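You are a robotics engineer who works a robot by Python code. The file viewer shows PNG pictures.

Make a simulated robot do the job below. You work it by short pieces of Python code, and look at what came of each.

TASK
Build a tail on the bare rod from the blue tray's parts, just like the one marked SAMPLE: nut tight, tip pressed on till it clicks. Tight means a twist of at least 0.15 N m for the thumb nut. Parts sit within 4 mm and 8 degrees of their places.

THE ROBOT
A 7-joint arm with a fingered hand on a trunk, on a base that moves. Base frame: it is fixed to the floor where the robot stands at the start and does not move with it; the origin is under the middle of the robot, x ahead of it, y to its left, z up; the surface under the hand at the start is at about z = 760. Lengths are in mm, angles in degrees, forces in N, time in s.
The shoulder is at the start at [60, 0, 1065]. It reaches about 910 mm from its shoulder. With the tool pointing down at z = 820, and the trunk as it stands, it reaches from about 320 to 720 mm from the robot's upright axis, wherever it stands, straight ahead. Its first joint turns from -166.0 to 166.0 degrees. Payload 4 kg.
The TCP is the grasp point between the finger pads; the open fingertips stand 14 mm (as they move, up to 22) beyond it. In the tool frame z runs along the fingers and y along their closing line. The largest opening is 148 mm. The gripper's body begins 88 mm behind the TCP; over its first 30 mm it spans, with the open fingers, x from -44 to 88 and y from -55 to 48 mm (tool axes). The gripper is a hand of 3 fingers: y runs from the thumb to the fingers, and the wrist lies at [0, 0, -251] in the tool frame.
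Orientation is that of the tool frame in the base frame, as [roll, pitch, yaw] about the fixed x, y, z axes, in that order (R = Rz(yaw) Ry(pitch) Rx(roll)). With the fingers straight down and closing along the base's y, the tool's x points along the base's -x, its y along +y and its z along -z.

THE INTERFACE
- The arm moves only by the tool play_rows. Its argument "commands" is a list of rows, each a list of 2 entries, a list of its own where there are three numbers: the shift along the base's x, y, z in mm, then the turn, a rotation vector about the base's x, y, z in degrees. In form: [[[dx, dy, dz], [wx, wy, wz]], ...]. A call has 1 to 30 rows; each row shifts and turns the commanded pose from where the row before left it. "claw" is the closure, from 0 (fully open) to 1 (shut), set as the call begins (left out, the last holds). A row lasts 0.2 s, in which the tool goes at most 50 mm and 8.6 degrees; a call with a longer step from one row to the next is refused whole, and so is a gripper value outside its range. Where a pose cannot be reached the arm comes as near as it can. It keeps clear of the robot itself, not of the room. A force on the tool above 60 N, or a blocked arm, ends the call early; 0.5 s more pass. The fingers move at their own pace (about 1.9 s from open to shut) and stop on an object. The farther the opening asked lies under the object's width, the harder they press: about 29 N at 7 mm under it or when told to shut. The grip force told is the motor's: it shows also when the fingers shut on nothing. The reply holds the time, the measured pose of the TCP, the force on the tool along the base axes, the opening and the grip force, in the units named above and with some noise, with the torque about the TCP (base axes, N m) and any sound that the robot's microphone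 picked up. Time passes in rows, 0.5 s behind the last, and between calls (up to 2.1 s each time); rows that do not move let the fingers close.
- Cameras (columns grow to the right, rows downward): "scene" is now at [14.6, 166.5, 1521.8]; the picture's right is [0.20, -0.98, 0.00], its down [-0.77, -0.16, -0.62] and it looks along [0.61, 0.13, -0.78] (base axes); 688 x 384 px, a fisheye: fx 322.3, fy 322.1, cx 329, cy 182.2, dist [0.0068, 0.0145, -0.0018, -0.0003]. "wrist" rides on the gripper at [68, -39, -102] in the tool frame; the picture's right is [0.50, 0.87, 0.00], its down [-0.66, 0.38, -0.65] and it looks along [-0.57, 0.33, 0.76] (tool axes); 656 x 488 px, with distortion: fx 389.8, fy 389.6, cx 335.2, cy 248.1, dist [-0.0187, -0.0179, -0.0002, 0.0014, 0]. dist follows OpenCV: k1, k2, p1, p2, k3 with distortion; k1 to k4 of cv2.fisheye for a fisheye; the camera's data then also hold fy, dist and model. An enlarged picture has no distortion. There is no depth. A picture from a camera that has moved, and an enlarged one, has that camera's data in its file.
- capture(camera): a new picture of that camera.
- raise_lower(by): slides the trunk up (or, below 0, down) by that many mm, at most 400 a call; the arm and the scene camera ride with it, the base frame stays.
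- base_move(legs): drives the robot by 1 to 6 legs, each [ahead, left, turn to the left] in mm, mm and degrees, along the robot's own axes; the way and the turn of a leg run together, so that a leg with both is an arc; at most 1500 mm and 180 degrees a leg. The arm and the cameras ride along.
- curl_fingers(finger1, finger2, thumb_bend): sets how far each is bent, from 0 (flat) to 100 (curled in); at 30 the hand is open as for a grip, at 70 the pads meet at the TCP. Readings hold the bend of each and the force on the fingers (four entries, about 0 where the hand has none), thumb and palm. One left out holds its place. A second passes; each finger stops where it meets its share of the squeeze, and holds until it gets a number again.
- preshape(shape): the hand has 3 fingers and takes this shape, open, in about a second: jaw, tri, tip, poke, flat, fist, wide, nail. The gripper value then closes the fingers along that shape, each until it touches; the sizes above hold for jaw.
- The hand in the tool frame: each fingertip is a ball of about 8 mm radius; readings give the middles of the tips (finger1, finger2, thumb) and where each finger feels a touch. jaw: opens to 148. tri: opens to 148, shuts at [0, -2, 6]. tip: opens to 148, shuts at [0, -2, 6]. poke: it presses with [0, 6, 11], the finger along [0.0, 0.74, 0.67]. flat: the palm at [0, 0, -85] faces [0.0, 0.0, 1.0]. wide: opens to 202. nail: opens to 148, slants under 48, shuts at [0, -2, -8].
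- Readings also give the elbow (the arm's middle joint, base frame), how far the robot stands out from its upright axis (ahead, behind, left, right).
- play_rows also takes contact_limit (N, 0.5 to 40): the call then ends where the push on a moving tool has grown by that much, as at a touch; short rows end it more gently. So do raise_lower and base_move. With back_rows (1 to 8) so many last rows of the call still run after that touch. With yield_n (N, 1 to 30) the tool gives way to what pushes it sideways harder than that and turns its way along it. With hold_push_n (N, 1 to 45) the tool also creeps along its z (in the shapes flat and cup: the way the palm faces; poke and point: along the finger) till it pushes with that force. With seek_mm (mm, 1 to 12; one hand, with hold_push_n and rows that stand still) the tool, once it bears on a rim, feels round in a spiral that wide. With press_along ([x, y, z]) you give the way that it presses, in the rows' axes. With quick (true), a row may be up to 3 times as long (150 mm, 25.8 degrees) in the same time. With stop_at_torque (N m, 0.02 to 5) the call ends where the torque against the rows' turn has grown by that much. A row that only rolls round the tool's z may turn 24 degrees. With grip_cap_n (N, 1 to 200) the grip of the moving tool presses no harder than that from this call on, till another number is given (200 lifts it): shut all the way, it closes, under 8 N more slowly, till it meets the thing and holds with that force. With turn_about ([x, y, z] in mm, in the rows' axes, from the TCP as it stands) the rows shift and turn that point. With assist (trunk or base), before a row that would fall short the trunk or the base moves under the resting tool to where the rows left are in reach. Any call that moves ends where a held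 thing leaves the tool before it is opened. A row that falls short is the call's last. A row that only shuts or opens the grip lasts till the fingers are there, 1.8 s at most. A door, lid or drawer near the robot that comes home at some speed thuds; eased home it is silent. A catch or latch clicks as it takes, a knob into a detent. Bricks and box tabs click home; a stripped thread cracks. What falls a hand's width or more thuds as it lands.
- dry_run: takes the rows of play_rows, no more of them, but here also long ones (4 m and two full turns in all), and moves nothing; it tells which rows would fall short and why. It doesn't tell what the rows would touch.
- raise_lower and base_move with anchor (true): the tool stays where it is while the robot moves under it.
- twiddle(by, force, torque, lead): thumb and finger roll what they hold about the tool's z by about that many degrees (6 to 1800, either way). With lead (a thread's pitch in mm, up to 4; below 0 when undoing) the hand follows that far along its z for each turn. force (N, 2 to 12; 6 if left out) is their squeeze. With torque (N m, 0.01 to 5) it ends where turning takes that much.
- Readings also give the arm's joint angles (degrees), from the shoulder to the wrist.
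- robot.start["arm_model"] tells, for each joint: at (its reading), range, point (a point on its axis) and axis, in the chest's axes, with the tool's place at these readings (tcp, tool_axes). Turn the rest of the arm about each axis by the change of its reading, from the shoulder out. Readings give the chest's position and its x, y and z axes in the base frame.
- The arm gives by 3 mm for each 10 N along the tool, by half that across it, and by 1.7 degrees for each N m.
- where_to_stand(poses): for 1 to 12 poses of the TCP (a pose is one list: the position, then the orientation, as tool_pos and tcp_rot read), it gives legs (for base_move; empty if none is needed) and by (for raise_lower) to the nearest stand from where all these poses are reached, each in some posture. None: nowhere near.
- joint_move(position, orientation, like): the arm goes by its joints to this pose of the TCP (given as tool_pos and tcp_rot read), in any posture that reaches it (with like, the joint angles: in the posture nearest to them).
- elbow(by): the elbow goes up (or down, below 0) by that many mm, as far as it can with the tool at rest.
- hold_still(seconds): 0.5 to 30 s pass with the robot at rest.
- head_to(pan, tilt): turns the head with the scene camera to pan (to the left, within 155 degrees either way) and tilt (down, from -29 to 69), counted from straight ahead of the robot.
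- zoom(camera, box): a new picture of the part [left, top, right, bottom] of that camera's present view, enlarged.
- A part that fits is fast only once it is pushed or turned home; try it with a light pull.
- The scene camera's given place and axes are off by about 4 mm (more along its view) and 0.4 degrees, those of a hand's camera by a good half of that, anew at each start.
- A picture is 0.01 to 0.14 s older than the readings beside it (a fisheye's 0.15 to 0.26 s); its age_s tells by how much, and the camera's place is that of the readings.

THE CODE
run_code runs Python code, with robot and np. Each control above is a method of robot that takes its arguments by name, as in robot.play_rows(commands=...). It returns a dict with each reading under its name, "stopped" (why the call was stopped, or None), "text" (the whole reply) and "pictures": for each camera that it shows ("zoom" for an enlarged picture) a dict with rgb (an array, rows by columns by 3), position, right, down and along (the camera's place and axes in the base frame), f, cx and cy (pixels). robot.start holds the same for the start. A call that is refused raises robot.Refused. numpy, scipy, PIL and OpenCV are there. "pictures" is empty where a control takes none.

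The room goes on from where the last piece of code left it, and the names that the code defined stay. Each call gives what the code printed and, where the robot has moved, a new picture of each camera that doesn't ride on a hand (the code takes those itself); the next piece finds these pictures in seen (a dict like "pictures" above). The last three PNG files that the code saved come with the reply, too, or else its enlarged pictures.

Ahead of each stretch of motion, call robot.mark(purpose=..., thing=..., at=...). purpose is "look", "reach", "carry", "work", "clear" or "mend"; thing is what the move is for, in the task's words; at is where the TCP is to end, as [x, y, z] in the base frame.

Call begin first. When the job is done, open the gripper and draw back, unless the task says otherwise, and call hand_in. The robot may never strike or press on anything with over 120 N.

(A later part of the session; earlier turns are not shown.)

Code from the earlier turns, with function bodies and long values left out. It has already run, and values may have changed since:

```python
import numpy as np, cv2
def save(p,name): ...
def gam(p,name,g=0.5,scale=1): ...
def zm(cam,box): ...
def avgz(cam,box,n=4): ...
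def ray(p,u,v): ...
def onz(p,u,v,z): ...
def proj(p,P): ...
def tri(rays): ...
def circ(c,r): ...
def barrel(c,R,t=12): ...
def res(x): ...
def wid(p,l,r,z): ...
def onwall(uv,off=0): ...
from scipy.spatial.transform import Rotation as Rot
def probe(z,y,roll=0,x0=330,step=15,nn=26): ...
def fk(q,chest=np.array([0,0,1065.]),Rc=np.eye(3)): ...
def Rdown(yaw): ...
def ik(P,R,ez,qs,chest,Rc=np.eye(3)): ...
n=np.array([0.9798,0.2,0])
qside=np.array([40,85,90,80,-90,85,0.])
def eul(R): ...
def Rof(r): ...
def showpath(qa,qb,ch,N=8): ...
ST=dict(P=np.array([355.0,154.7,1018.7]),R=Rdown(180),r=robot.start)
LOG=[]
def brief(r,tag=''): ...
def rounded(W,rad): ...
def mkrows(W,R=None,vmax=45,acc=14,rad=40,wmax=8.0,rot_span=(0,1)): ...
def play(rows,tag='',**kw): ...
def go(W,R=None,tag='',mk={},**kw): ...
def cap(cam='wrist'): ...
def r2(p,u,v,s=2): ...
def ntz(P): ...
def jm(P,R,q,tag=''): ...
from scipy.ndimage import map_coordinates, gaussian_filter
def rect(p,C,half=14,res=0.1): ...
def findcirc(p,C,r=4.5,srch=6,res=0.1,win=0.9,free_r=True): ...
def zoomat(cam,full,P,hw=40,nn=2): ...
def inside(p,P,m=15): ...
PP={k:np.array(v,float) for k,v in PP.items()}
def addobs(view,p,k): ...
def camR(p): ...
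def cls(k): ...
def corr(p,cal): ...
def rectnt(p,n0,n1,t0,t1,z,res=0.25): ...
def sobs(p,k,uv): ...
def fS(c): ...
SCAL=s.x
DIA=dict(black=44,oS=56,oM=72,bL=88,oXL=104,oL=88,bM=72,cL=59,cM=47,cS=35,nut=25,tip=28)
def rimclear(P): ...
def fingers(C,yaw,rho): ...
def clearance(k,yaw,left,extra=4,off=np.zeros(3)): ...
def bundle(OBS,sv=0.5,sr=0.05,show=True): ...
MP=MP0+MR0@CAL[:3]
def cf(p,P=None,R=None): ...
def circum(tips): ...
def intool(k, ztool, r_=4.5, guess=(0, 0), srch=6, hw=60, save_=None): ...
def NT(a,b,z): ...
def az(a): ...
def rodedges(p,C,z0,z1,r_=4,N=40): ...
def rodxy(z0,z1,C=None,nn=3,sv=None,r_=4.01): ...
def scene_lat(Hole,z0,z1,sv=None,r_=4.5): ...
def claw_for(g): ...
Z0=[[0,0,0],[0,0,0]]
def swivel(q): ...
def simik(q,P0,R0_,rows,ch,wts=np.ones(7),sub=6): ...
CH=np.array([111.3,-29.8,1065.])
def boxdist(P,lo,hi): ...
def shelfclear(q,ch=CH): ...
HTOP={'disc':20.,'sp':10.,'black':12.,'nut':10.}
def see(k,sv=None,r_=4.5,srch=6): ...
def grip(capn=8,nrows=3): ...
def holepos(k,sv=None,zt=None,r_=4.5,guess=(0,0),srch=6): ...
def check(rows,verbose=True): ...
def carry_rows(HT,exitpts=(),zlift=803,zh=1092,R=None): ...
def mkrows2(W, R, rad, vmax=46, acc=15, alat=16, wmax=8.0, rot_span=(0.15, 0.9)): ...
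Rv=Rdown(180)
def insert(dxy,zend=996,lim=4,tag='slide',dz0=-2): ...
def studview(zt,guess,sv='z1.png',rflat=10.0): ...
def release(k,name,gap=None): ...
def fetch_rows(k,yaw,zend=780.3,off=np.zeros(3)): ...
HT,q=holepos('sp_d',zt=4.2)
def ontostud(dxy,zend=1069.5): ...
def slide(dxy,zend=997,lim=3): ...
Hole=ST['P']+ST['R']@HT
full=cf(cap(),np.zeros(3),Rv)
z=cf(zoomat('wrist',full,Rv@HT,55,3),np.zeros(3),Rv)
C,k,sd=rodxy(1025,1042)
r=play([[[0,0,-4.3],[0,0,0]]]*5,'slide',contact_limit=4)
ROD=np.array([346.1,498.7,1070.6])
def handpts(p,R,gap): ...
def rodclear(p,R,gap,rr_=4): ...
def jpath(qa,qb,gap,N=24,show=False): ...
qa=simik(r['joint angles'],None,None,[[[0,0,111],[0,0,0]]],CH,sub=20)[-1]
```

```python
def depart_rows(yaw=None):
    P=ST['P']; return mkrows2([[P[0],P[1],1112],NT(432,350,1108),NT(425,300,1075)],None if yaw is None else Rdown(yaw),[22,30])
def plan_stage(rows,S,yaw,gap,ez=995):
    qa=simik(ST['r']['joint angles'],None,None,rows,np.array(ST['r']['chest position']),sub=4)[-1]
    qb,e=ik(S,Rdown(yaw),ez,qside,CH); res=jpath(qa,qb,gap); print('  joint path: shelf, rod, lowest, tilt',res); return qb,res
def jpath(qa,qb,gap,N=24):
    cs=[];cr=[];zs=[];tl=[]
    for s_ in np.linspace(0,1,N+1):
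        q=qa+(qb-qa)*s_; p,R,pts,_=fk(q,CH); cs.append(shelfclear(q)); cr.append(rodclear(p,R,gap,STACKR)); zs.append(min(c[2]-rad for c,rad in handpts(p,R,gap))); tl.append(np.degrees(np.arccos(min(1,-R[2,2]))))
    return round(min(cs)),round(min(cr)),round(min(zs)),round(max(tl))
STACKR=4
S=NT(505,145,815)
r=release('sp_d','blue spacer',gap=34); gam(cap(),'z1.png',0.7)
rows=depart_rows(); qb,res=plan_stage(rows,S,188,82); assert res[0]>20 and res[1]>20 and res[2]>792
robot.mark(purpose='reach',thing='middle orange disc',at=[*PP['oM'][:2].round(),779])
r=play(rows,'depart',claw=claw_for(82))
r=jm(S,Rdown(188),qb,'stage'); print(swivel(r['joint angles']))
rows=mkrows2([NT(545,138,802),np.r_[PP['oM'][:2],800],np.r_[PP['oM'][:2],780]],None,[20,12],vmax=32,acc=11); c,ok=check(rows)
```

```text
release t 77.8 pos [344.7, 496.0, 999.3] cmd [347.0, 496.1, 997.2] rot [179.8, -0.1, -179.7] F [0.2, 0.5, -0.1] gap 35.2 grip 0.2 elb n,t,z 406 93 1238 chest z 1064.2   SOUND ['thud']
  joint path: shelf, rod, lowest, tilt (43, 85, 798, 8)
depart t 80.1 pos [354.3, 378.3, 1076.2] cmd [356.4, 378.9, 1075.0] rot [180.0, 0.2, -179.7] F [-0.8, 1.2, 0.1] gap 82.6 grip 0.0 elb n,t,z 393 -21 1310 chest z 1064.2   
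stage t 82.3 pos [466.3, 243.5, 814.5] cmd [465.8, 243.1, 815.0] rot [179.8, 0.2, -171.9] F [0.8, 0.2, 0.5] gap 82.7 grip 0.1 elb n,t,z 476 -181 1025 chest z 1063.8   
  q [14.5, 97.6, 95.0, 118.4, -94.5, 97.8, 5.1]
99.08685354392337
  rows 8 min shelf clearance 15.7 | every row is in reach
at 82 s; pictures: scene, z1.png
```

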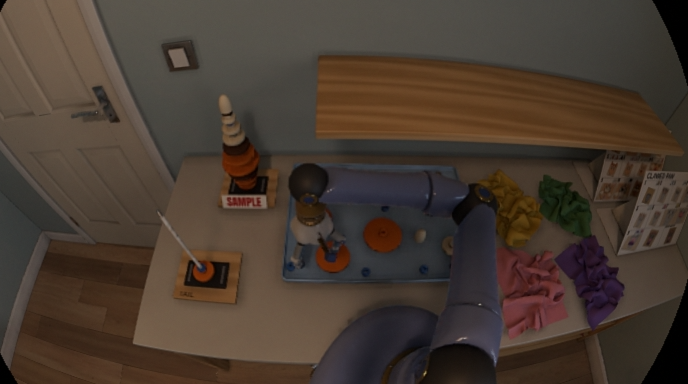

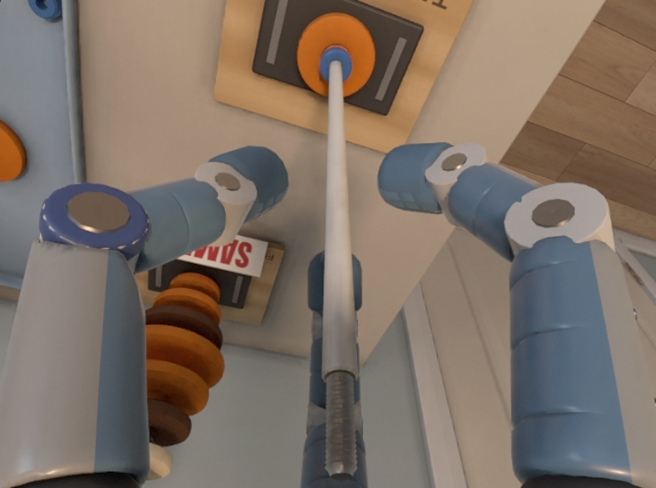

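```python
def settle_grip(k,capn,zt_goal=None,r_=4.5):
    # measure the part between the open tips, make up what is missing, then shut
    zt_goal=14.5-HTOP[cls(k)] if zt_goal is None else zt_goal
    H,q=holepos(k,zt=zt_goal+0.5,r_=r_,guess=(-1,1.5),srch=5); d=H-np.array([-1.2,1.6,zt_goal]); print('  off in tool',d.round(1))
    assert q<0.1 and np.abs(d[:2]).max()<4.5 and abs(d[2])<4
    dd=ST['R']@d
    if np.linalg.norm(d[:2])<2: dd[:2]=0
    if abs(d[2])<0.7: dd[2]=0
    if np.any(dd): play([[dd.tolist(),[0,0,0]]],'trim')
    return grip(capn,1)
rows=mkrows2([NT(545,138,803),np.r_[PP['oM'][:2],802],np.r_[PP['oM'][:2],779.7]],None,[20,12],vmax=32,acc=11)
r=play(rows,'in')
r=settle_grip('oM',10)
HT,q=holepos('oM',zt=-5.5); gam(cap(),'z1.png',0.7)
```

```text
in t 84.3 pos [579.5, 255.8, 779.4] cmd [578.4, 254.6, 779.7] rot [179.9, 0.2, -171.9] F [0.4, 0.5, 0.2] gap 82.7 grip 0.0 elb n,t,z 486 -163 1032 chest z 1066.1   
  hole in tool [ 1.1  -0.12 -5.  ] r 4.447 q 0.005 by size [ 0.32  0.32 -3.85]
  off in tool [ 1.5 -1.3  1.6]
trim t 84.8 pos [579.5, 255.8, 779.3] cmd [578.4, 254.6, 778.1] rot [179.8, 0.2, -171.9] F [-0.1, 0.4, 1.9] gap 82.6 grip 0.0 elb n,t,z 487 -163 1033 chest z 1066.1   
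grip t 86.1 pos [579.6, 255.6, 778.9] cmd [578.4, 254.6, 778.1] rot [179.8, 0.1, -171.9] F [0.1, -0.2, 0.3] gap 64.9 grip 10.1 elb n,t,z 484 -160 1033 chest z 1066.0   
  ff [8.7, 7.9, 0.0, 0.0, 8.2, 0.0] meanF [-0.3, 0.28, 0.71] touch [[31.7, 18.7, 5.9], [-30.7, 16.9, 5.0], [0.4, -34.0, 5.5]]
  hole in tool [ 0.24  1.9  -5.5 ] r 4.49 q 0.006 by size [ 0.1   1.99 -5.29]
at 86 s; pictures: scene, z1.png
```

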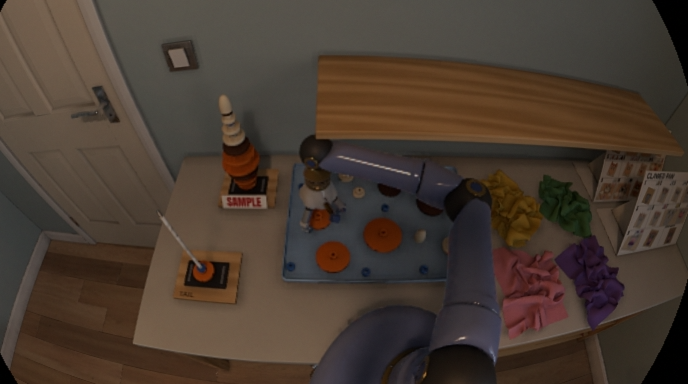

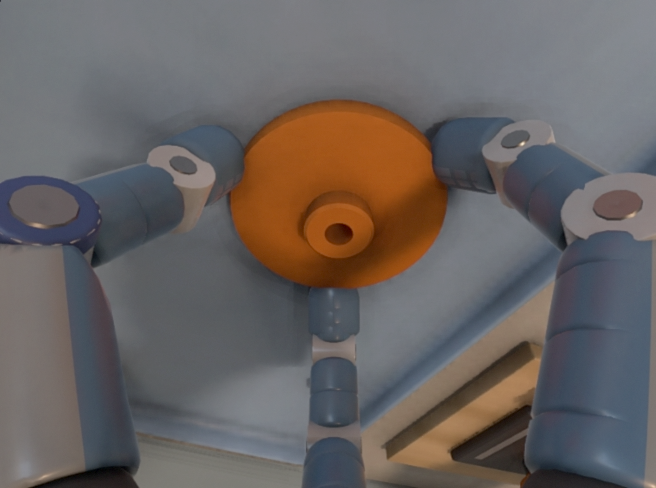

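```python
def hubpos(guess=(-1,1.6),zt=-5.5,sv=None,srch=4,nn=3):
    full=cf(cap(),np.zeros(3),Rv); C=Rv@np.array([guess[0],guess[1],zt]); z=cf(zoomat('wrist',full,C,60,nn),np.zeros(3),Rv)
    if sv: gam(z,sv,0.7,1.3)
    P,r1,q1=findcirc(z,C,4.5,srch); P2,r2_,q2=findcirc(z,P,10.0,0.6,win=0.45)
    H=MP+(Rv.T@P2-MP)*10.0/r2_; H1=MP+(Rv.T@P-MP)*4.5/r1
    print('  hub by flat',H.round(2),round(q2,3),'by hole',H1.round(2),round(q1,3)); return H,z
HT,z=hubpos()
rows=carry_rows(HT,[(512,142)]); c,ok=check(rows); assert ok and c>4
robot.mark(purpose='carry',thing='middle orange disc',at=[346,497,997])
r=play(rows,'carry'); print(r['joint angles'],r['finger forces'])
HT,z=hubpos(HT); gam(cap(),'z1.png',0.7)
Hole=ST['P']+ST['R']@HT
C,k,sd=rodxy(940,890); print('rod',C,k,sd,'rod-hole',(C-Hole)[:2],'less bias',(C-Hole-0.9*az(30))[:2])
l,lat,rr,q=scene_lat(Hole,1020,1000,'z3.png'); print('scene lateral',l,'wrist gives',(C-Hole-0.9*az(30))@lat,rr,q)
```

```text
hub by flat [ 0.69  1.68 -6.16] 0.032 by hole [ 0.08  2.   -5.27] 0.005
  rows 19 min shelf clearance 11.9 | every row is in reach
carry t 90.5 pos [347.3, 497.2, 1090.3] cmd [346.8, 497.0, 1092.0] rot [-179.9, -0.2, -179.9] F [0.0, -0.2, -1.1] gap 64.7 grip 10.4 elb n,t,z 384 111 1254 chest z 1065.5   
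[-41.9, 55.0, 79.6, 54.4, -55.4, 102.4, 6.8] [8.4, 7.7, 0.0, 0.0, 8.6, 0.0]
  hub by flat [ 0.35  1.71 -5.63] 0.029 by hole [ 0.07  1.87 -5.26] 0.026
rod [ 346.13156171  499.28580984 1070.6       ] 40 0.033 rod-hole [-0.31480498  0.56212263] less bias [-1.09422784  0.11212263]
scene lateral 0.47627022440746963 wrist gives 0.9935060826603804 4.41 0.029177294728643055
at 90 s; pictures: scene, z1.png, z3.png
```

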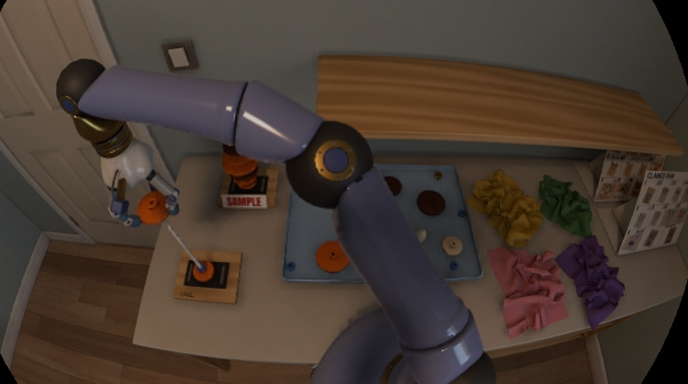

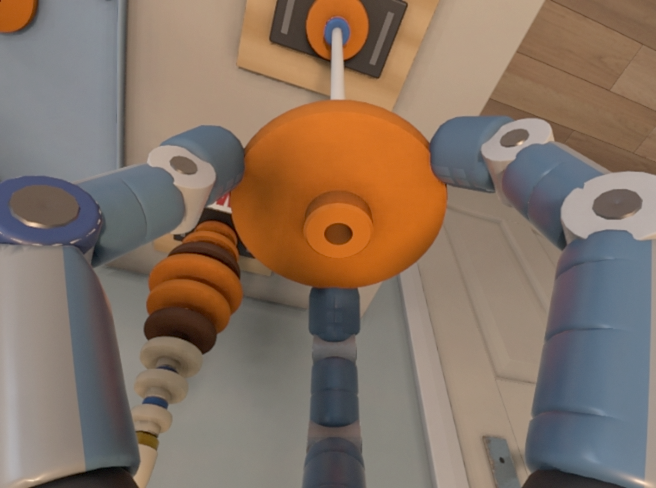

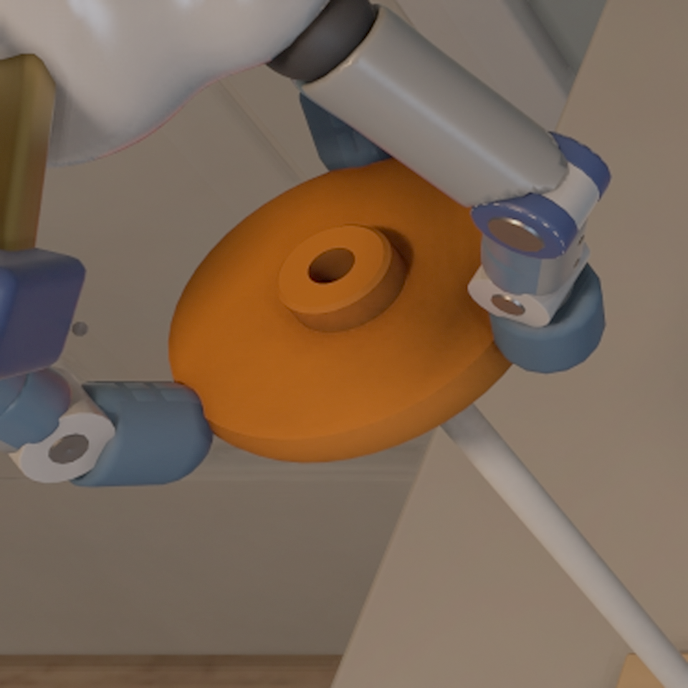

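```python
def studres(HT,sv='z1.png',svs='z2.png',rflat=10.0,show=True):
    # offset of the stud from the hole, base x,y
    R=ST['R']; P0=ST['P']; Hole=P0+R@HT
    full=cf(cap()); z=cf(zoomat('wrist',full,Hole,55,4)); gam(z,sv,0.7,1.2)
    zt=ROD[2]+1.3   # the hand usually stands about 1.3 mm under its aim
    Pt,rr,q=findcirc(z,np.array([Hole[0],Hole[1],zt]),r=2.0,srch=2,res=0.04,win=0.35); cam=z['position']; A=cam+(Pt-cam)*2.0/rr
    fs=corr(cap('scene'),SCAL); p=corr(zoomat('scene',fs,Hole+[0,-3.5,0],27,4),SCAL); gam(p,svs,0.6)
    Ph,r1,q1=findcirc(p,Hole+[0,-3.5,0],rflat,srch=3.5,win=0.5) if HT[2]<0 else findcirc(p,Hole+[0,-3.5,0],4.5,srch=3.5,win=0.5)
    Ph2,r3,q3=findcirc(p,Ph,4.5,srch=0.6,win=0.5); p=dict(p); p['position']=p['position']+(Hole-Ph2)
    Ps,r4,q4=findcirc(p,A,r=2.0,srch=1.0,res=0.05,win=0.4)
    d1=(Pt-cam)/np.linalg.norm(Pt-cam); d2=(Ps-p['position']); d2/=np.linalg.norm(d2)
    B,e=tri([(cam,d1),(p['position'],d2)])
    print('  stud-hole by size',(A-Hole).round(2),'z',round(A[2],2),'q',round(q,3),'| two views',(B-Hole).round(2),'z',round(B[2],2),'e',round(e[0],2),'scene r',round(r3,2),round(r4,2),round(q3,3),round(q4,3))
    return A-Hole,B-Hole,e[0]
r=ontostud([-0.5,0.0],1068.5)
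a,b,e=studres(HT)
```

```text
stud t 92.0 pos [345.8, 498.0, 1068.2] cmd [346.3, 497.0, 1068.5] rot [-179.9, -0.2, -179.8] F [-0.4, 0.3, -0.3] gap 64.7 grip 9.5 elb n,t,z 394 107 1249 chest z 1065.5   
  stud-hole by size [ 0.57 -0.5  -1.03] z 1073.1 q 0.02 | two views [ 0.7  -0.37 -2.46] z 1071.67 e 0.75 scene r 4.45 1.6 0.018 0.117
at 92 s; pictures: scene, z1.png, z2.png
```

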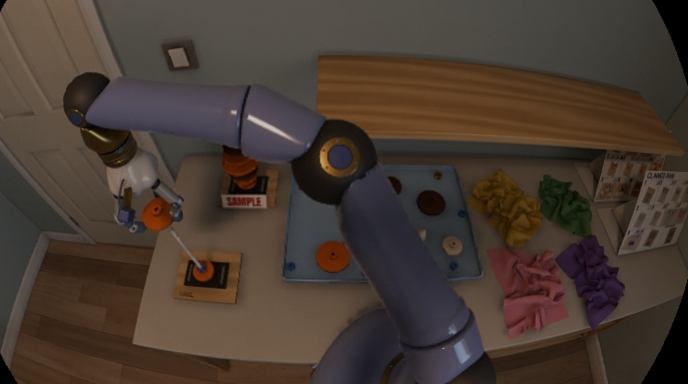

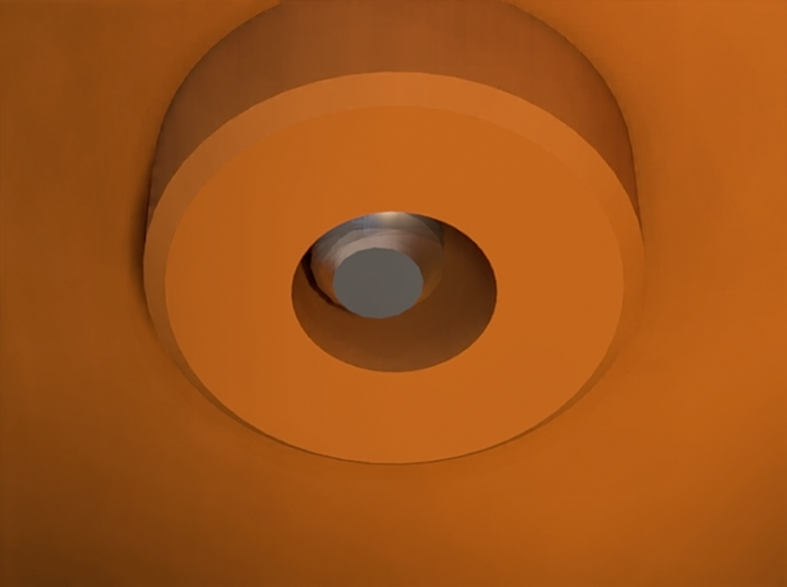

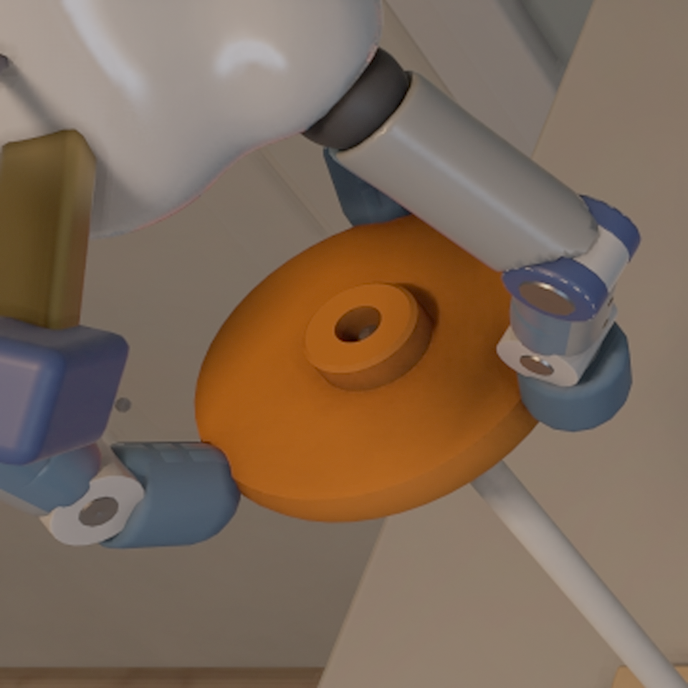

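```python
a,b,e=studres(HT)
print(robot.capture(camera='scene')['pictures']['scene']['age_s'])
```

```text
stud-hole by size [ 0.56 -0.51 -1.01] z 1073.12 q 0.018 | two views [ 0.49 -0.5  -2.08] z 1072.04 e 0.71 scene r 4.44 1.65 0.018 0.128
0.218
at 92 s; pictures: z1.png, z2.png
```

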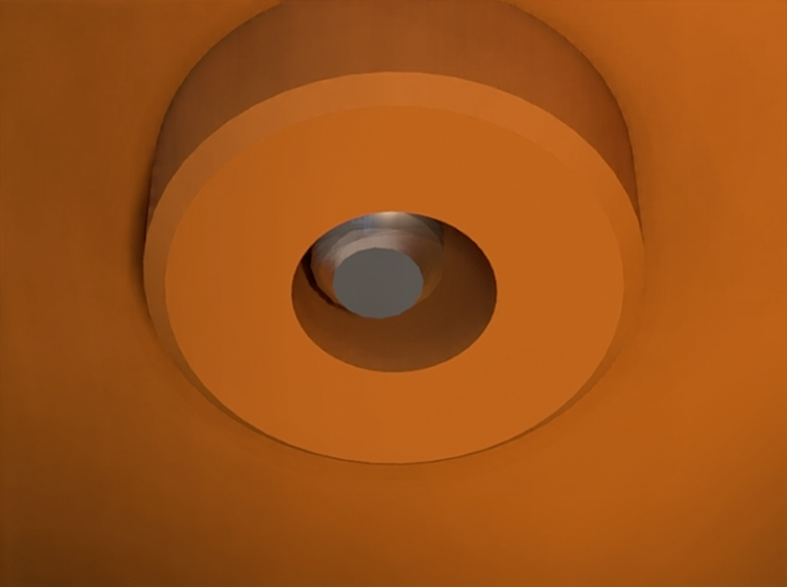

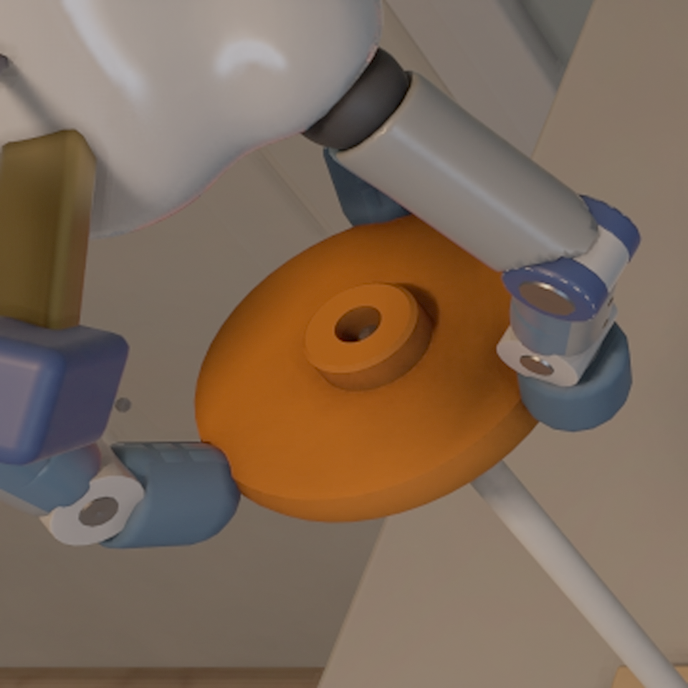

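```python
def slide(dxy,zend=997,lim=3):
    z=ST['P'][2]; rows=[[[float(dxy[0]),float(dxy[1]),0],[0,0,0]]]+[[[0,0,-1.2],[0,0,0]]]*4+[[[0,0,-2.5],[0,0,0]]]; rem=z-7.3-zend
    if rem>0: k=int(np.ceil(rem/4.95)); rows+=[[[0,0,-rem/k],[0,0,0]]]*k
    P0=ST['P'].copy(); r=play(rows,'slide',contact_limit=lim); print('  ff',r['finger forces'])
    if r['stopped']: ST['P'][:2]=P0[:2]+np.array(dxy)[:2]
    return r
r=slide([0.55,-0.5]); gam(cap(),'z1.png',0.7)
```

```text
slide t 96.2 pos [347.2, 497.3, 996.8] cmd [346.8, 496.5, 997.0] rot [-179.9, -0.2, -179.9] F [-0.1, -0.1, -0.8] gap 64.7 grip 10.1 elb n,t,z 411 94 1228 chest z 1065.5   
  ff [9.3, 8.3, 0.1, 0.0, 9.3, 0.1]
at 96 s; pictures: scene, z1.png
```

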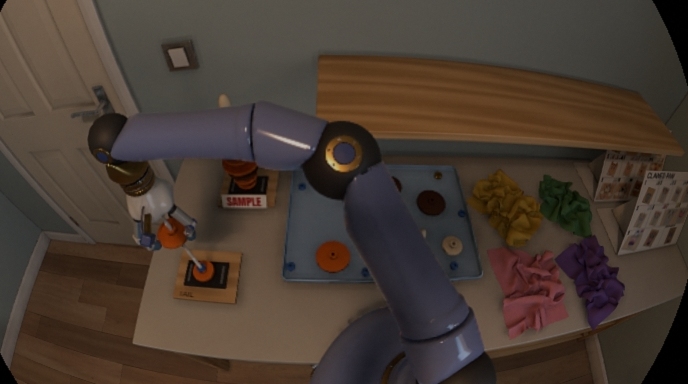

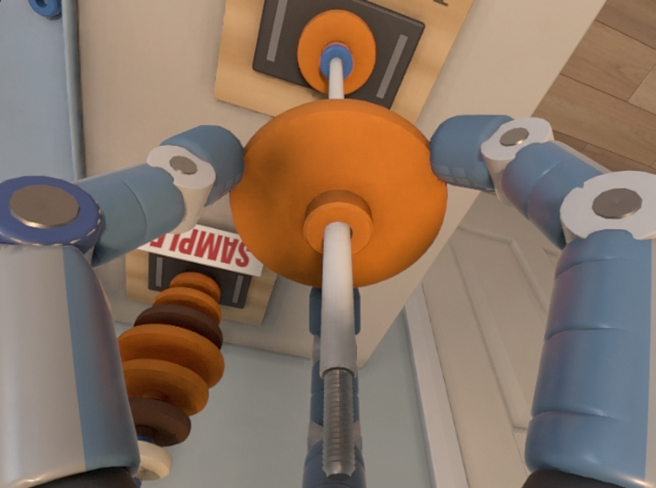

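```python
ROD=np.array([346.3,498.5,1070.6])
def see_sp(zt=4.8):
    full=cf(cap(),np.zeros(3),Rv); C=Rv@np.array([-1,1.5,zt]); z=cf(zoomat('wrist',full,C,60,3),np.zeros(3),Rv)
    P,r1,q1=findcirc(z,C,4.5,7); H=MP+(Rv.T@P-MP)*4.5/r1; print('  spacer in tool',H.round(2),round(q1,3)); return H,q1
r=release('oM','middle orange disc'); gam(cap(),'z1.png',0.7)
rows=fetch_rows('sp_c',161.5,zend=779.6,off=1.0*n); c,ok=check(rows); assert ok and c>4
robot.mark(purpose='reach',thing='blue spacer',at=[*PP['sp_c'][:2].round(),779])
r=play(rows,'fetch',claw=claw_for(31)); print(r['joint angles'],r['finger forces'],r.get('touch'))
H,q=see_sp(); gam(cap(),'z2.png',0.7)
```

```text
release t 97.4 pos [347.1, 497.3, 996.9] cmd [346.8, 496.5, 997.0] rot [-179.9, -0.2, -179.9] F [-0.4, 0.5, -1.2] gap 79.9 grip 0.1 elb n,t,z 411 94 1228 chest z 1065.5   SOUND ['thud']
  rows 20 min shelf clearance 82.3 | every row is in reach
fetch t 101.8 pos [446.2, 106.7, 780.0] cmd [447.7, 107.2, 779.6] rot [180.0, -0.3, 161.5] F [-0.4, -0.1, 0.2] gap 32.9 grip 0.1 elb n,t,z 404 -258 1200 chest z 1065.4   
[33.5, 64.3, 69.7, 137.0, -85.2, 57.8, 26.0] [0.0, 0.0, 0.0, 0.0, 0.0, 0.0] None
  spacer in tool [ 0.39 -0.24  5.68] 0.027
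at 102 s; pictures: scene, z1.png, z2.png
```

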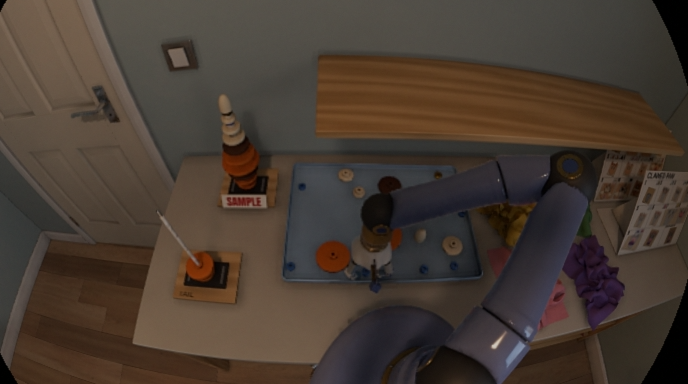

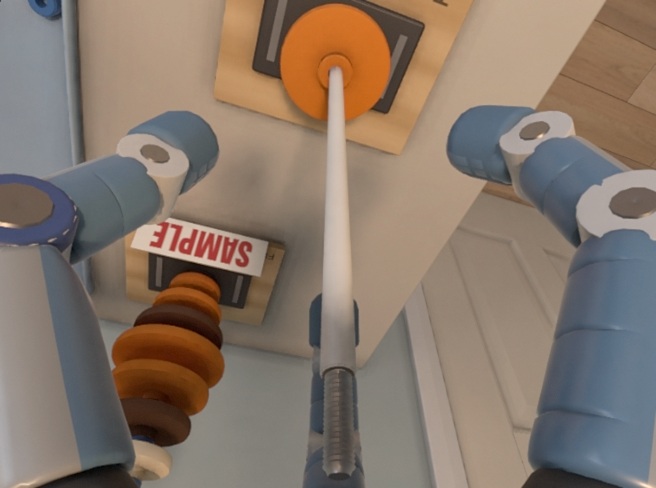

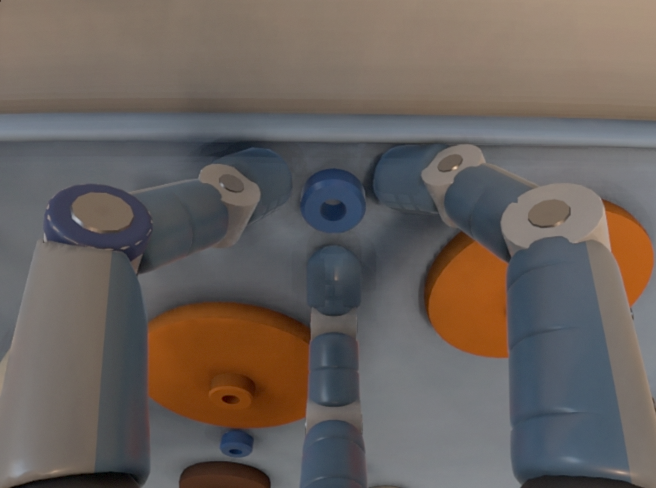

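```python
def grip_trim(H,zgoal,capn,centre=(-1.0,1.6),gain=1.0):
    d=H-np.array([centre[0],centre[1],zgoal]); assert np.abs(d[:2]).max()<5 and abs(d[2])<3, d
    d[:2]*=gain; dd=ST['R']@d
    r=play([[dd.tolist(),[0,0,0]]]+[Z0]*3,'grip',claw=1.0,grip_cap_n=capn); print('  ff',r['finger forces'],'meanF',r.get('mean force'),'touch',r.get('touch')); return r
r=grip_trim(H,4.4,7,gain=0.7)
HT,q=see_sp(4.3)
assert 16<r['finger_gap']<21 and min(r['finger forces'][0],r['finger forces'][1],r['finger forces'][4])>3
rows=carry_rows(HT); c,ok=check(rows); assert ok and c>4
robot.mark(purpose='carry',thing='blue spacer',at=[345.5,497,997])
r=play(rows,'carry',grip_cap_n=9); print(r['finger forces'])
HT,q=see_sp(4.0); gam(cap(),'z1.png',0.7)
Hole=ST['P']+ST['R']@HT
C,k,sd=rodxy(1030,990); print('rod',C,k,sd,'less bias',(C-Hole-0.8*az(30))[:2])
```

```text
grip t 103.1 pos [446.0, 107.4, 778.8] cmd [446.3, 106.3, 778.3] rot [180.0, -0.3, 161.5] F [0.7, 0.4, 0.2] gap 19.1 grip 6.7 elb n,t,z 405 -258 1200 chest z 1065.4   
  ff [6.4, 5.5, 0.1, 0.0, 5.5, 0.0] meanF [0.4, -0.1, 1.27] touch [[10.5, 5.6, 4.9], [-8.2, 5.8, 5.0], [1.3, -10.7, 5.0]]
  spacer in tool [ 0.24 -0.05  3.79] 0.032
  rows 17 min shelf clearance 93.0 | every row is in reach
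carry t 107.0 pos [346.0, 500.1, 1093.2] cmd [346.5, 498.5, 1092.0] rot [180.0, 0.0, 179.8] F [-0.4, 0.2, -0.4] gap 19.8 grip 8.7 elb n,t,z 379 111 1255 chest z 1065.9   
[8.1, 6.6, 0.1, 0.0, 6.5, 0.1]
  spacer in tool [0.02 0.72 3.99] 0.03
code38:11: RuntimeWarning: Mean of empty slice.
  wm=w[ok].mean(); mm=np.median(m[ok]); cam=p['position']
numpy/_core/_methods.py:144: RuntimeWarning: invalid value encountered in scalar divide
  ret = ret.dtype.type(ret / rcount)
numpy/_core/fromnumeric.py:3860: RuntimeWarning: Mean of empty slice.
  return _methods._mean(a, axis=axis, dtype=dtype,
numpy/_core/_methods.py:222: RuntimeWarning: Degrees of freedom <= 0 for slice
  ret = _var(a, axis=axis, dtype=dtype, out=out, ddof=ddof,
numpy/_core/_methods.py:180: RuntimeWarning: invalid value encountered in divide
  arrmean = um.true_divide(arrmean, div, out=arrmean,
numpy/_core/_methods.py:214: RuntimeWarning: invalid value encountered in scalar divide
  ret = ret.dtype.type(ret / rcount)
rod [   nan    nan 1070.6] 0 nan less bias [nan nan]
at 107 s; pictures: scene, z1.png
```

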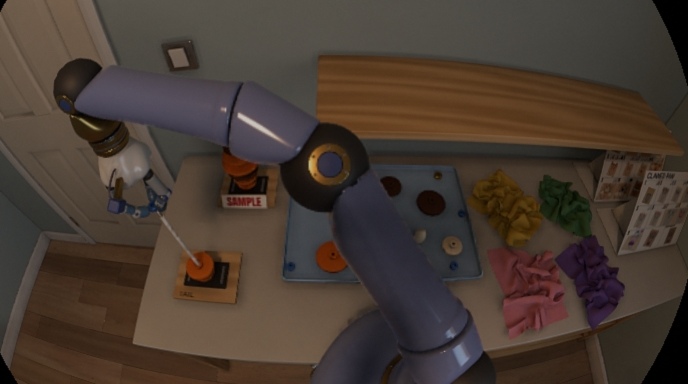

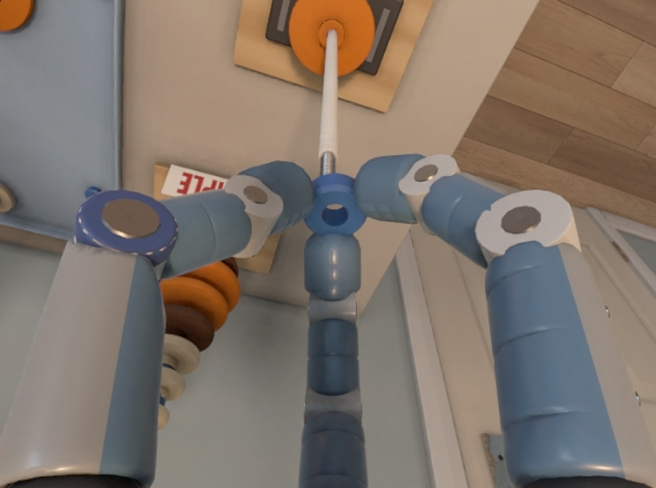

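```python
def rodcoarse(p,C,z0,z1,r_=4):
    im=gaussian_filter(np.asarray(p['rgb'],float),(1,1,0)); v=C[:2]-p['position'][:2]; v/=np.linalg.norm(v); lat=np.array([-v[1],v[0],0])
    s_=np.arange(-12,12,0.05); G=0
    for z_ in np.linspace(z0,z1,12):
        uv=proj(p,np.array([C[0],C[1],z_])+s_[:,None]*lat); pr=np.stack([map_coordinates(im[...,k],[uv[:,1],uv[:,0]],order=1,mode='nearest') for k in range(3)],1); G=G+np.linalg.norm(np.gradient(pr,axis=0),axis=1)
    G=gaussian_filter(G,3); k=int(round(2*r_/0.05)); sc_=np.sqrt(G[:-k]*G[k:]); return C+lat*(s_[sc_.argmax()]+r_)
def rodxy(z0,z1,C=None,nn=3,sv=None,r_=4.01):
    C=(ROD if C is None else C).copy(); full=cf(cap())
    uv=proj(full,[[C[0],C[1],z0],[C[0],C[1],z1]]); u,v=uv.mean(0); hh=max(41,abs(uv[0,1]-uv[1,1])/2+6); v=max(v,hh); hw=hh*656/488
    p=cf(avgz('wrist',[float(u-hw),float(v-hh),float(u+hw),float(v+hh)],nn))
    if sv: gam(p,sv,0.7)
    C=rodcoarse(p,C,z0,z1)
    for it in range(3):
        o,lat,D=rodedges(p,C,z0,z1,N=41); w=o[:,2]-o[:,1]; m=(o[:,2]+o[:,1])/2; ok=np.abs(w-np.median(w))<0.2
        wm=w[ok].mean(); mm=np.median(m[ok]); cam=p['position']
        v_=(C+mm*lat-cam)[:2]; v_/=np.linalg.norm(v_); C[:2]=cam[:2]+v_*D*(2*r_/wm)
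    return C,int(ok.sum()),round(float(w[ok].std()),3)
C,k,sd=rodxy(1030,990,sv='z1.png'); print('rod',C,k,sd,'less bias',(C-Hole-0.8*az(30))[:2])
for tag,rd,Pc in LOG[-9:]:
    p,R,_,_=fk(np.array(rd['joint angles']),np.array(rd['chest position']),np.array(rd['chest axes']).T)
    print(f"{tag:8s}",'fk-cmd',(p-Pc).round(1),'meas-cmd',(np.array(rd['tool_pos'])-Pc).round(1),'chest',rd['chest position'])
```

```text
rod [ 347.37018546  496.69134071 1070.6       ] 41 0.013 less bias [ 0.1533457  -2.97783385]
trim     fk-cmd [-0.5  0.4  1. ] meas-cmd [1.1 1.2 1.2] chest [110.0, -30.1, 1066.1]
grip     fk-cmd [-0.9  0.5  0.3] meas-cmd [1.2 1.  0.8] chest [110.1, -30.1, 1066.0]
carry    fk-cmd [ 1.5 -1.3 -0.1] meas-cmd [ 0.5  0.2 -1.7] chest [112.2, -30.1, 1065.5]
stud     fk-cmd [ 0.1 -0.7  0.2] meas-cmd [-0.5  1.  -0.3] chest [112.2, -30.1, 1065.5]
slide    fk-cmd [ 0.9 -0.1  0.6] meas-cmd [ 0.4  0.8 -0.2] chest [112.2, -30.2, 1065.5]
release  fk-cmd [ 1.4 -0.5  0.6] meas-cmd [ 0.3  0.8 -0.1] chest [112.2, -30.2, 1065.5]
fetch    fk-cmd [-0.1 -1.   0.8] meas-cmd [-1.5 -0.5  0.4] chest [112.2, -30.3, 1065.4]
grip     fk-cmd [ 0.5 -0.3  1.1] meas-cmd [-0.3  1.1  0.5] chest [112.2, -30.3, 1065.4]
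carry    fk-cmd [0.8 1.5 1.3] meas-cmd [-0.5  1.6  1.2] chest [112.1, -30.1, 1065.9]
at 107 s; pictures: z1.png
```

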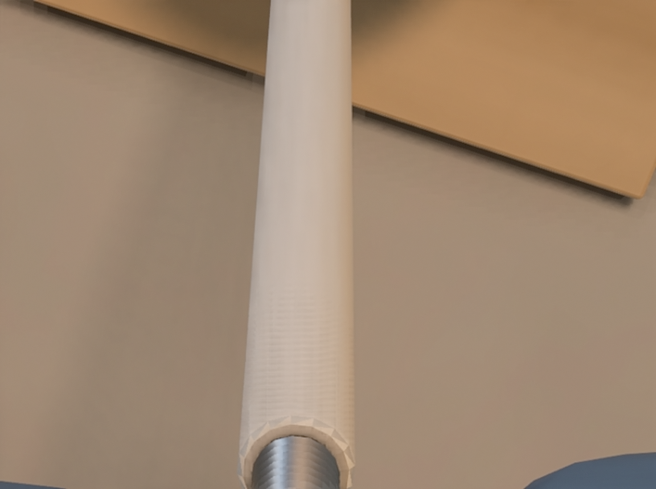

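```python
def ontostud(dxy,zend=1068.5):
    z=ST['P'][2]; rem=z-2-zend; k=int(np.ceil(rem/4.4))
    rows=[[[float(dxy[0]),float(dxy[1]),-2],[0,0,0]]]+[[[0,0,-rem/k],[0,0,0]]]*k+[Z0]
    r=play(rows,'stud',contact_limit=3); return r
def studres(HT,sv='z1.png'):
    R=ST['R']; P0=ST['P']; Hole=P0+R@HT
    full=cf(cap()); z=cf(zoomat('wrist',full,Hole,55,4)); gam(z,sv,0.7,1.2)
    best=None
    for zt in (ROD[2]+0.5,ROD[2]+2.5):
        Pt,rr,q=findcirc(z,np.array([Hole[0],Hole[1],zt]),r=2.0,srch=2.2,res=0.04,win=0.35); cam=z['position']; A=cam+(Pt-cam)*2.0/rr
        if best is None or q<best[1]: best=(A,q)
    A,q=best
    print('  stud-hole by size',(A-Hole).round(2),'z',round(A[2],2),'q',round(q,3))
    return A-Hole,q
r=ontostud([0.15,-2.85])
a,q=studres(HT)
Hole=ST['P']+ST['R']@HT
C,k,sd=rodxy(1025,985); print('rod',C,k,sd,'less bias',(C-Hole-0.8*az(30))[:2])
```

```text
stud t 108.8 pos [346.6, 497.7, 1067.3] cmd [346.7, 495.7, 1068.5] rot [180.0, 0.0, 179.8] F [0.0, -0.1, 0.2] gap 19.7 grip 9.1 elb n,t,z 394 103 1251 chest z 1065.8   
  stud-hole by size [0.27 0.96 8.49] z 1072.99 q 0.019
rod [ 347.50740831  497.85957558 1070.6       ] 41 0.017 less bias [0.14056855 1.04040102]
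at 109 s; pictures: scene, z1.png
```

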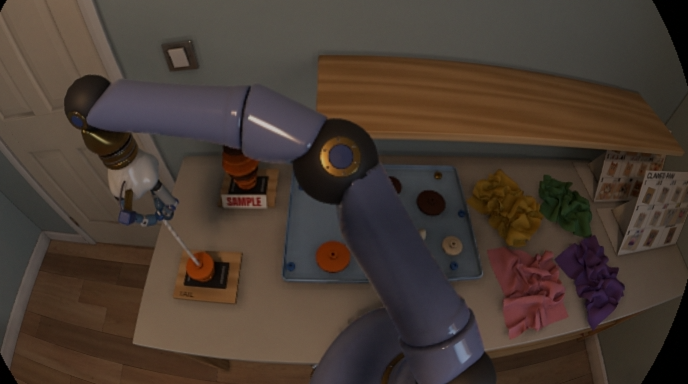

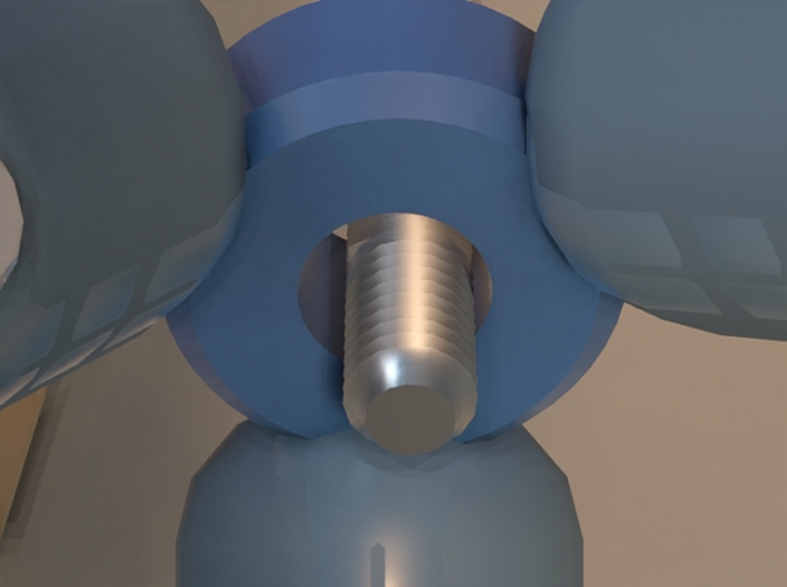

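```python
r=slide([0.2,0.95]); gam(cap(),'z1.png',0.7)
```

```text
slide t 113.0 pos [347.6, 496.1, 997.9] cmd [346.9, 496.6, 997.0] rot [180.0, 0.0, 179.8] F [0.7, 0.0, 0.9] gap 18.2 grip 8.9 elb n,t,z 411 93 1228 chest z 1065.8   
  ff [8.7, 6.6, 0.0, 0.0, 6.1, 0.1]
at 113 s; pictures: scene, z1.png
```

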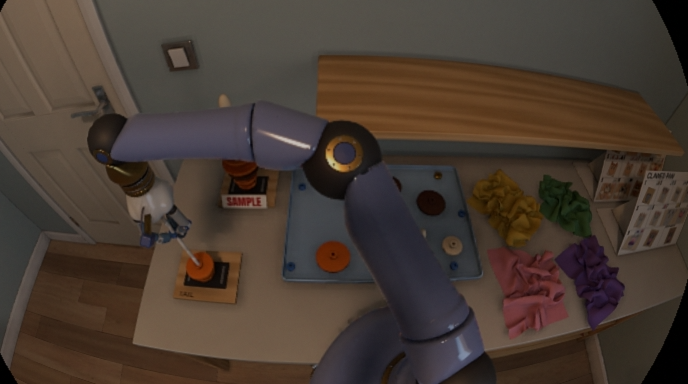

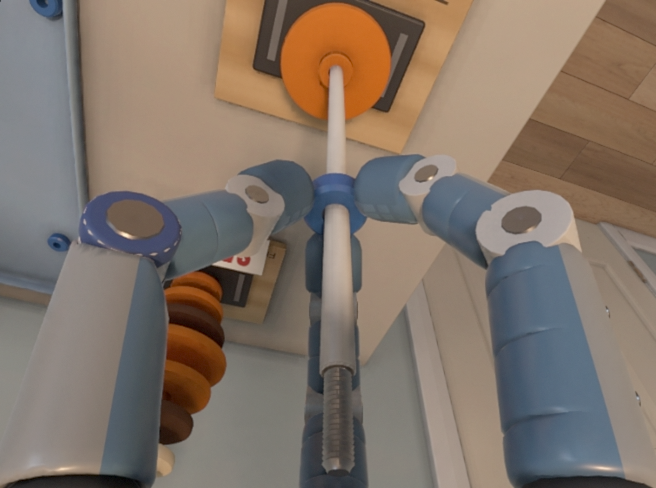

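```python
LEFT=['sp_b','bL','oXL','sp_h','oL','sp_e','bM','sp_g','cL','sp_f','cM','sp_a','cS','nut','tip']
def cyldist(c,C,r_,top):
    return np.hypot(max(np.linalg.norm((c-C)[:2])-r_,0),max(c[2]-top,0))
def partclear(rows,gap,skip,held=None):
    P=ST['P'].copy(); R=ST['R'].copy(); best=(1e9,None)
    for d,w in rows:
        for s_ in range(6):
            P=P+np.array(d)/6; R=Rot.from_rotvec(np.array(w)/6,degrees=True).as_matrix()@R
            pts=[(c,(8.5 if rad==11 else rad)) for c,rad in handpts(P,R,gap)]
            if held: pts+=[(P+np.array([np.cos(a)*rr_,np.sin(a)*rr_,-14.5]),0) for a in np.linspace(0,6.28,24) for rr_ in (held/2,held/4)]
            for j in LEFT:
                if j==skip or np.linalg.norm((P-PP[j])[:2])>190: continue
                cy=[(14,815)] if j=='tip' else ([(DIA[j]/2,777),(11,785)] if cls(j)=='disc' else [(DIA[j]/2,775)])
                m=min(cyldist(c,PP[j],r_,top)-rad for c,rad in pts for r_,top in cy)
                if m<best[0]: best=(round(m,1),j)
    print('  nearest part',best); return best[0]
S=NT(505,110,816)
r=release('sp_c','blue spacer',gap=34); gam(cap(),'z1.png',0.7)
rows=depart_rows(); qb,res=plan_stage(rows,S,190,98); assert res[0]>20 and res[1]>20 and res[2]>792
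robot.mark(purpose='reach',thing='large brown disc',at=[*PP['bL'][:2].round(),779])
r=play(rows,'depart',claw=claw_for(98))
r=jm(S,Rdown(190),qb,'stage'); print(swivel(r['joint angles']))
T=PP['bL']
rows=mkrows2([NT(535,70,804),NT(668,-90,804),np.r_[T[:2],804],np.r_[T[:2],779.3]],Rdown(195),[20,60,11],vmax=38,acc=12); c,ok=check(rows); partclear(rows,98,'bL')
```

```text
release t 114.2 pos [346.7, 496.8, 998.2] cmd [346.9, 496.6, 997.0] rot [180.0, 0.0, 179.8] F [-0.1, 0.0, 0.2] gap 35.5 grip 0.1 elb n,t,z 412 91 1231 chest z 1065.9   SOUND ['thud']
  joint path: shelf, rod, lowest, tilt (38, 83, 799, 7)
depart t 116.7 pos [356.7, 377.8, 1075.5] cmd [356.4, 378.9, 1075.0] rot [179.9, 0.1, 179.8] F [-0.4, -0.7, -0.2] gap 96.7 grip 0.0 elb n,t,z 406 -24 1296 chest z 1065.3   
stage t 118.6 pos [472.8, 208.4, 814.6] cmd [472.8, 208.8, 816.0] rot [179.7, -0.1, -170.1] F [-0.6, 0.0, -0.3] gap 96.7 grip 0.1 elb n,t,z 467 -211 1020 chest z 1061.4   
  q [20.7, 97.2, 95.0, 122.0, -93.6, 97.7, 0.8]
98.73736818621073
  rows 14 min shelf clearance 12.4 | every row is in reach
  nearest part (np.float64(4.5), 'oXL')
at 119 s; pictures: scene, z1.png
```

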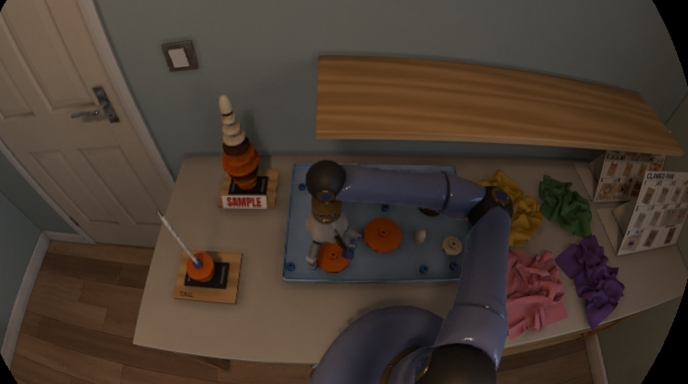

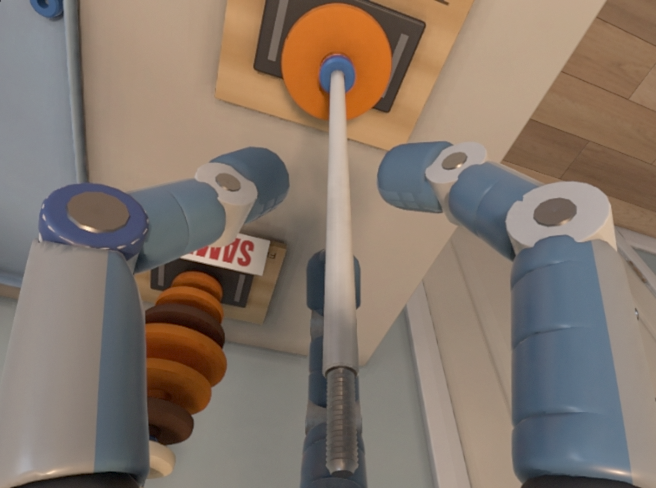

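```python
rows=mkrows2([NT(535,70,806),NT(668,-90,806),np.r_[T[:2],805],np.r_[T[:2],779.5]],Rdown(195),[20,60,11],vmax=38,acc=12); c,ok=check(rows); assert ok and c>6 and partclear(rows,98,'bL')>4
r=play(rows,'in'); print(r['finger forces'],r.get('touch'))
H,z=hubpos(zt=-4.8,srch=6); gam(cap(),'z1.png',0.7)
```

```text
rows 14 min shelf clearance 10.4 | every row is in reach
  nearest part (np.float64(6.5), 'oXL')
in t 121.8 pos [690.0, -54.2, 780.3] cmd [690.9, -52.2, 779.5] rot [-179.9, 0.0, -164.8] F [0.3, 0.2, -0.1] gap 96.7 grip 0.0 elb n,t,z 372 -327 1034 chest z 1063.0   
[0.0, 0.0, 0.0, 0.0, 0.0, 0.0] None
  hub by flat [ 0.74  0.22 -4.62] 0.03 by hole [ 0.11  0.61 -3.64] 0.027
at 122 s; pictures: scene, z1.png
```

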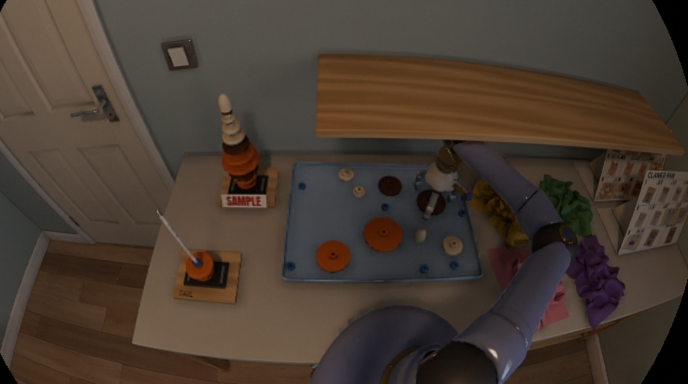

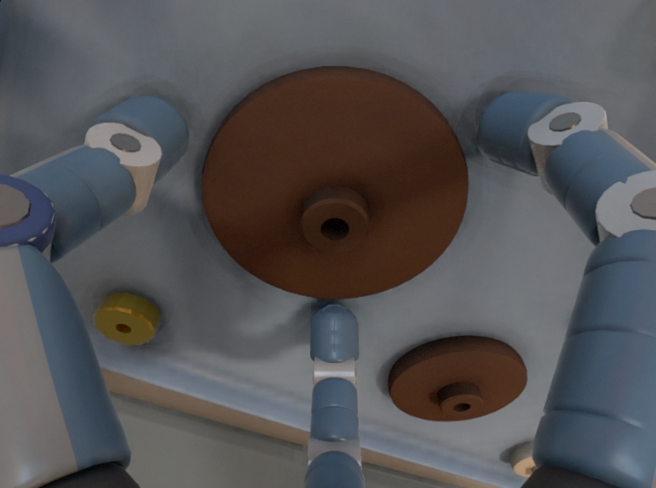

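```python
full=cf(cap()); zn=cf(zoomat('wrist',full,PP['nut'],55,3)); gam(zn,'z1.png',0.6,1.5); NUTV=zn
dz=(ST['P'][2]+4.62)-784.6; print('dz',dz)
for zz in (772.5,774.5):
    print(findcirc(zn,np.r_[PP['nut'][:2],zz+dz],3.0,8,win=0.9))
P,rr,q=findcirc(cf(zoomat('wrist',full,PP['bM'],55,3)),np.r_[PP['bM'][:2],784.6+dz],4.5,6); print('bM',P,rr,PP['bM'],'bL',ST['P']+ST['R']@H,PP['bL'])
r=grip_trim(H,-5.5,11,centre=(-0.3,1.6),gain=0.6)
HT,z=hubpos()
```

```text
dz -0.4800000000000182
(array([804.4510015 , -73.43160699, 772.02      ]), np.float64(3.4921402635362258), 0.024134297334963417)
(array([801.37163655, -74.02729266, 774.02      ]), np.float64(3.4224886855502286), 0.021088176949452198)
bM [726.24410675  74.56104545 784.12      ] 4.470365781891717 [726.78179667  73.70421482 785.16016731] bL [690.16971397 -52.1882543  784.11559624] [690.93887137 -52.21103901 785.16016731]
grip t 123.0 pos [690.9, -53.9, 779.3] cmd [690.6, -53.2, 778.6] rot [-179.9, 0.0, -164.9] F [0.8, 0.0, 0.0] gap 80.6 grip 11.5 elb n,t,z 371 -330 1032 chest z 1063.0   
  ff [9.1, 9.1, 0.0, 0.0, 8.9, 0.0] meanF [-0.23, 0.09, -0.03] touch [[38.3, 20.6, 5.5], [-36.9, 23.7, 5.5], [-1.3, -43.1, 6.0]]
  hub by flat [-1.08  1.08 -5.61] 0.029 by hole [-1.55  1.37 -4.93] 0.029
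at 123 s; pictures: scene, z1.png
```

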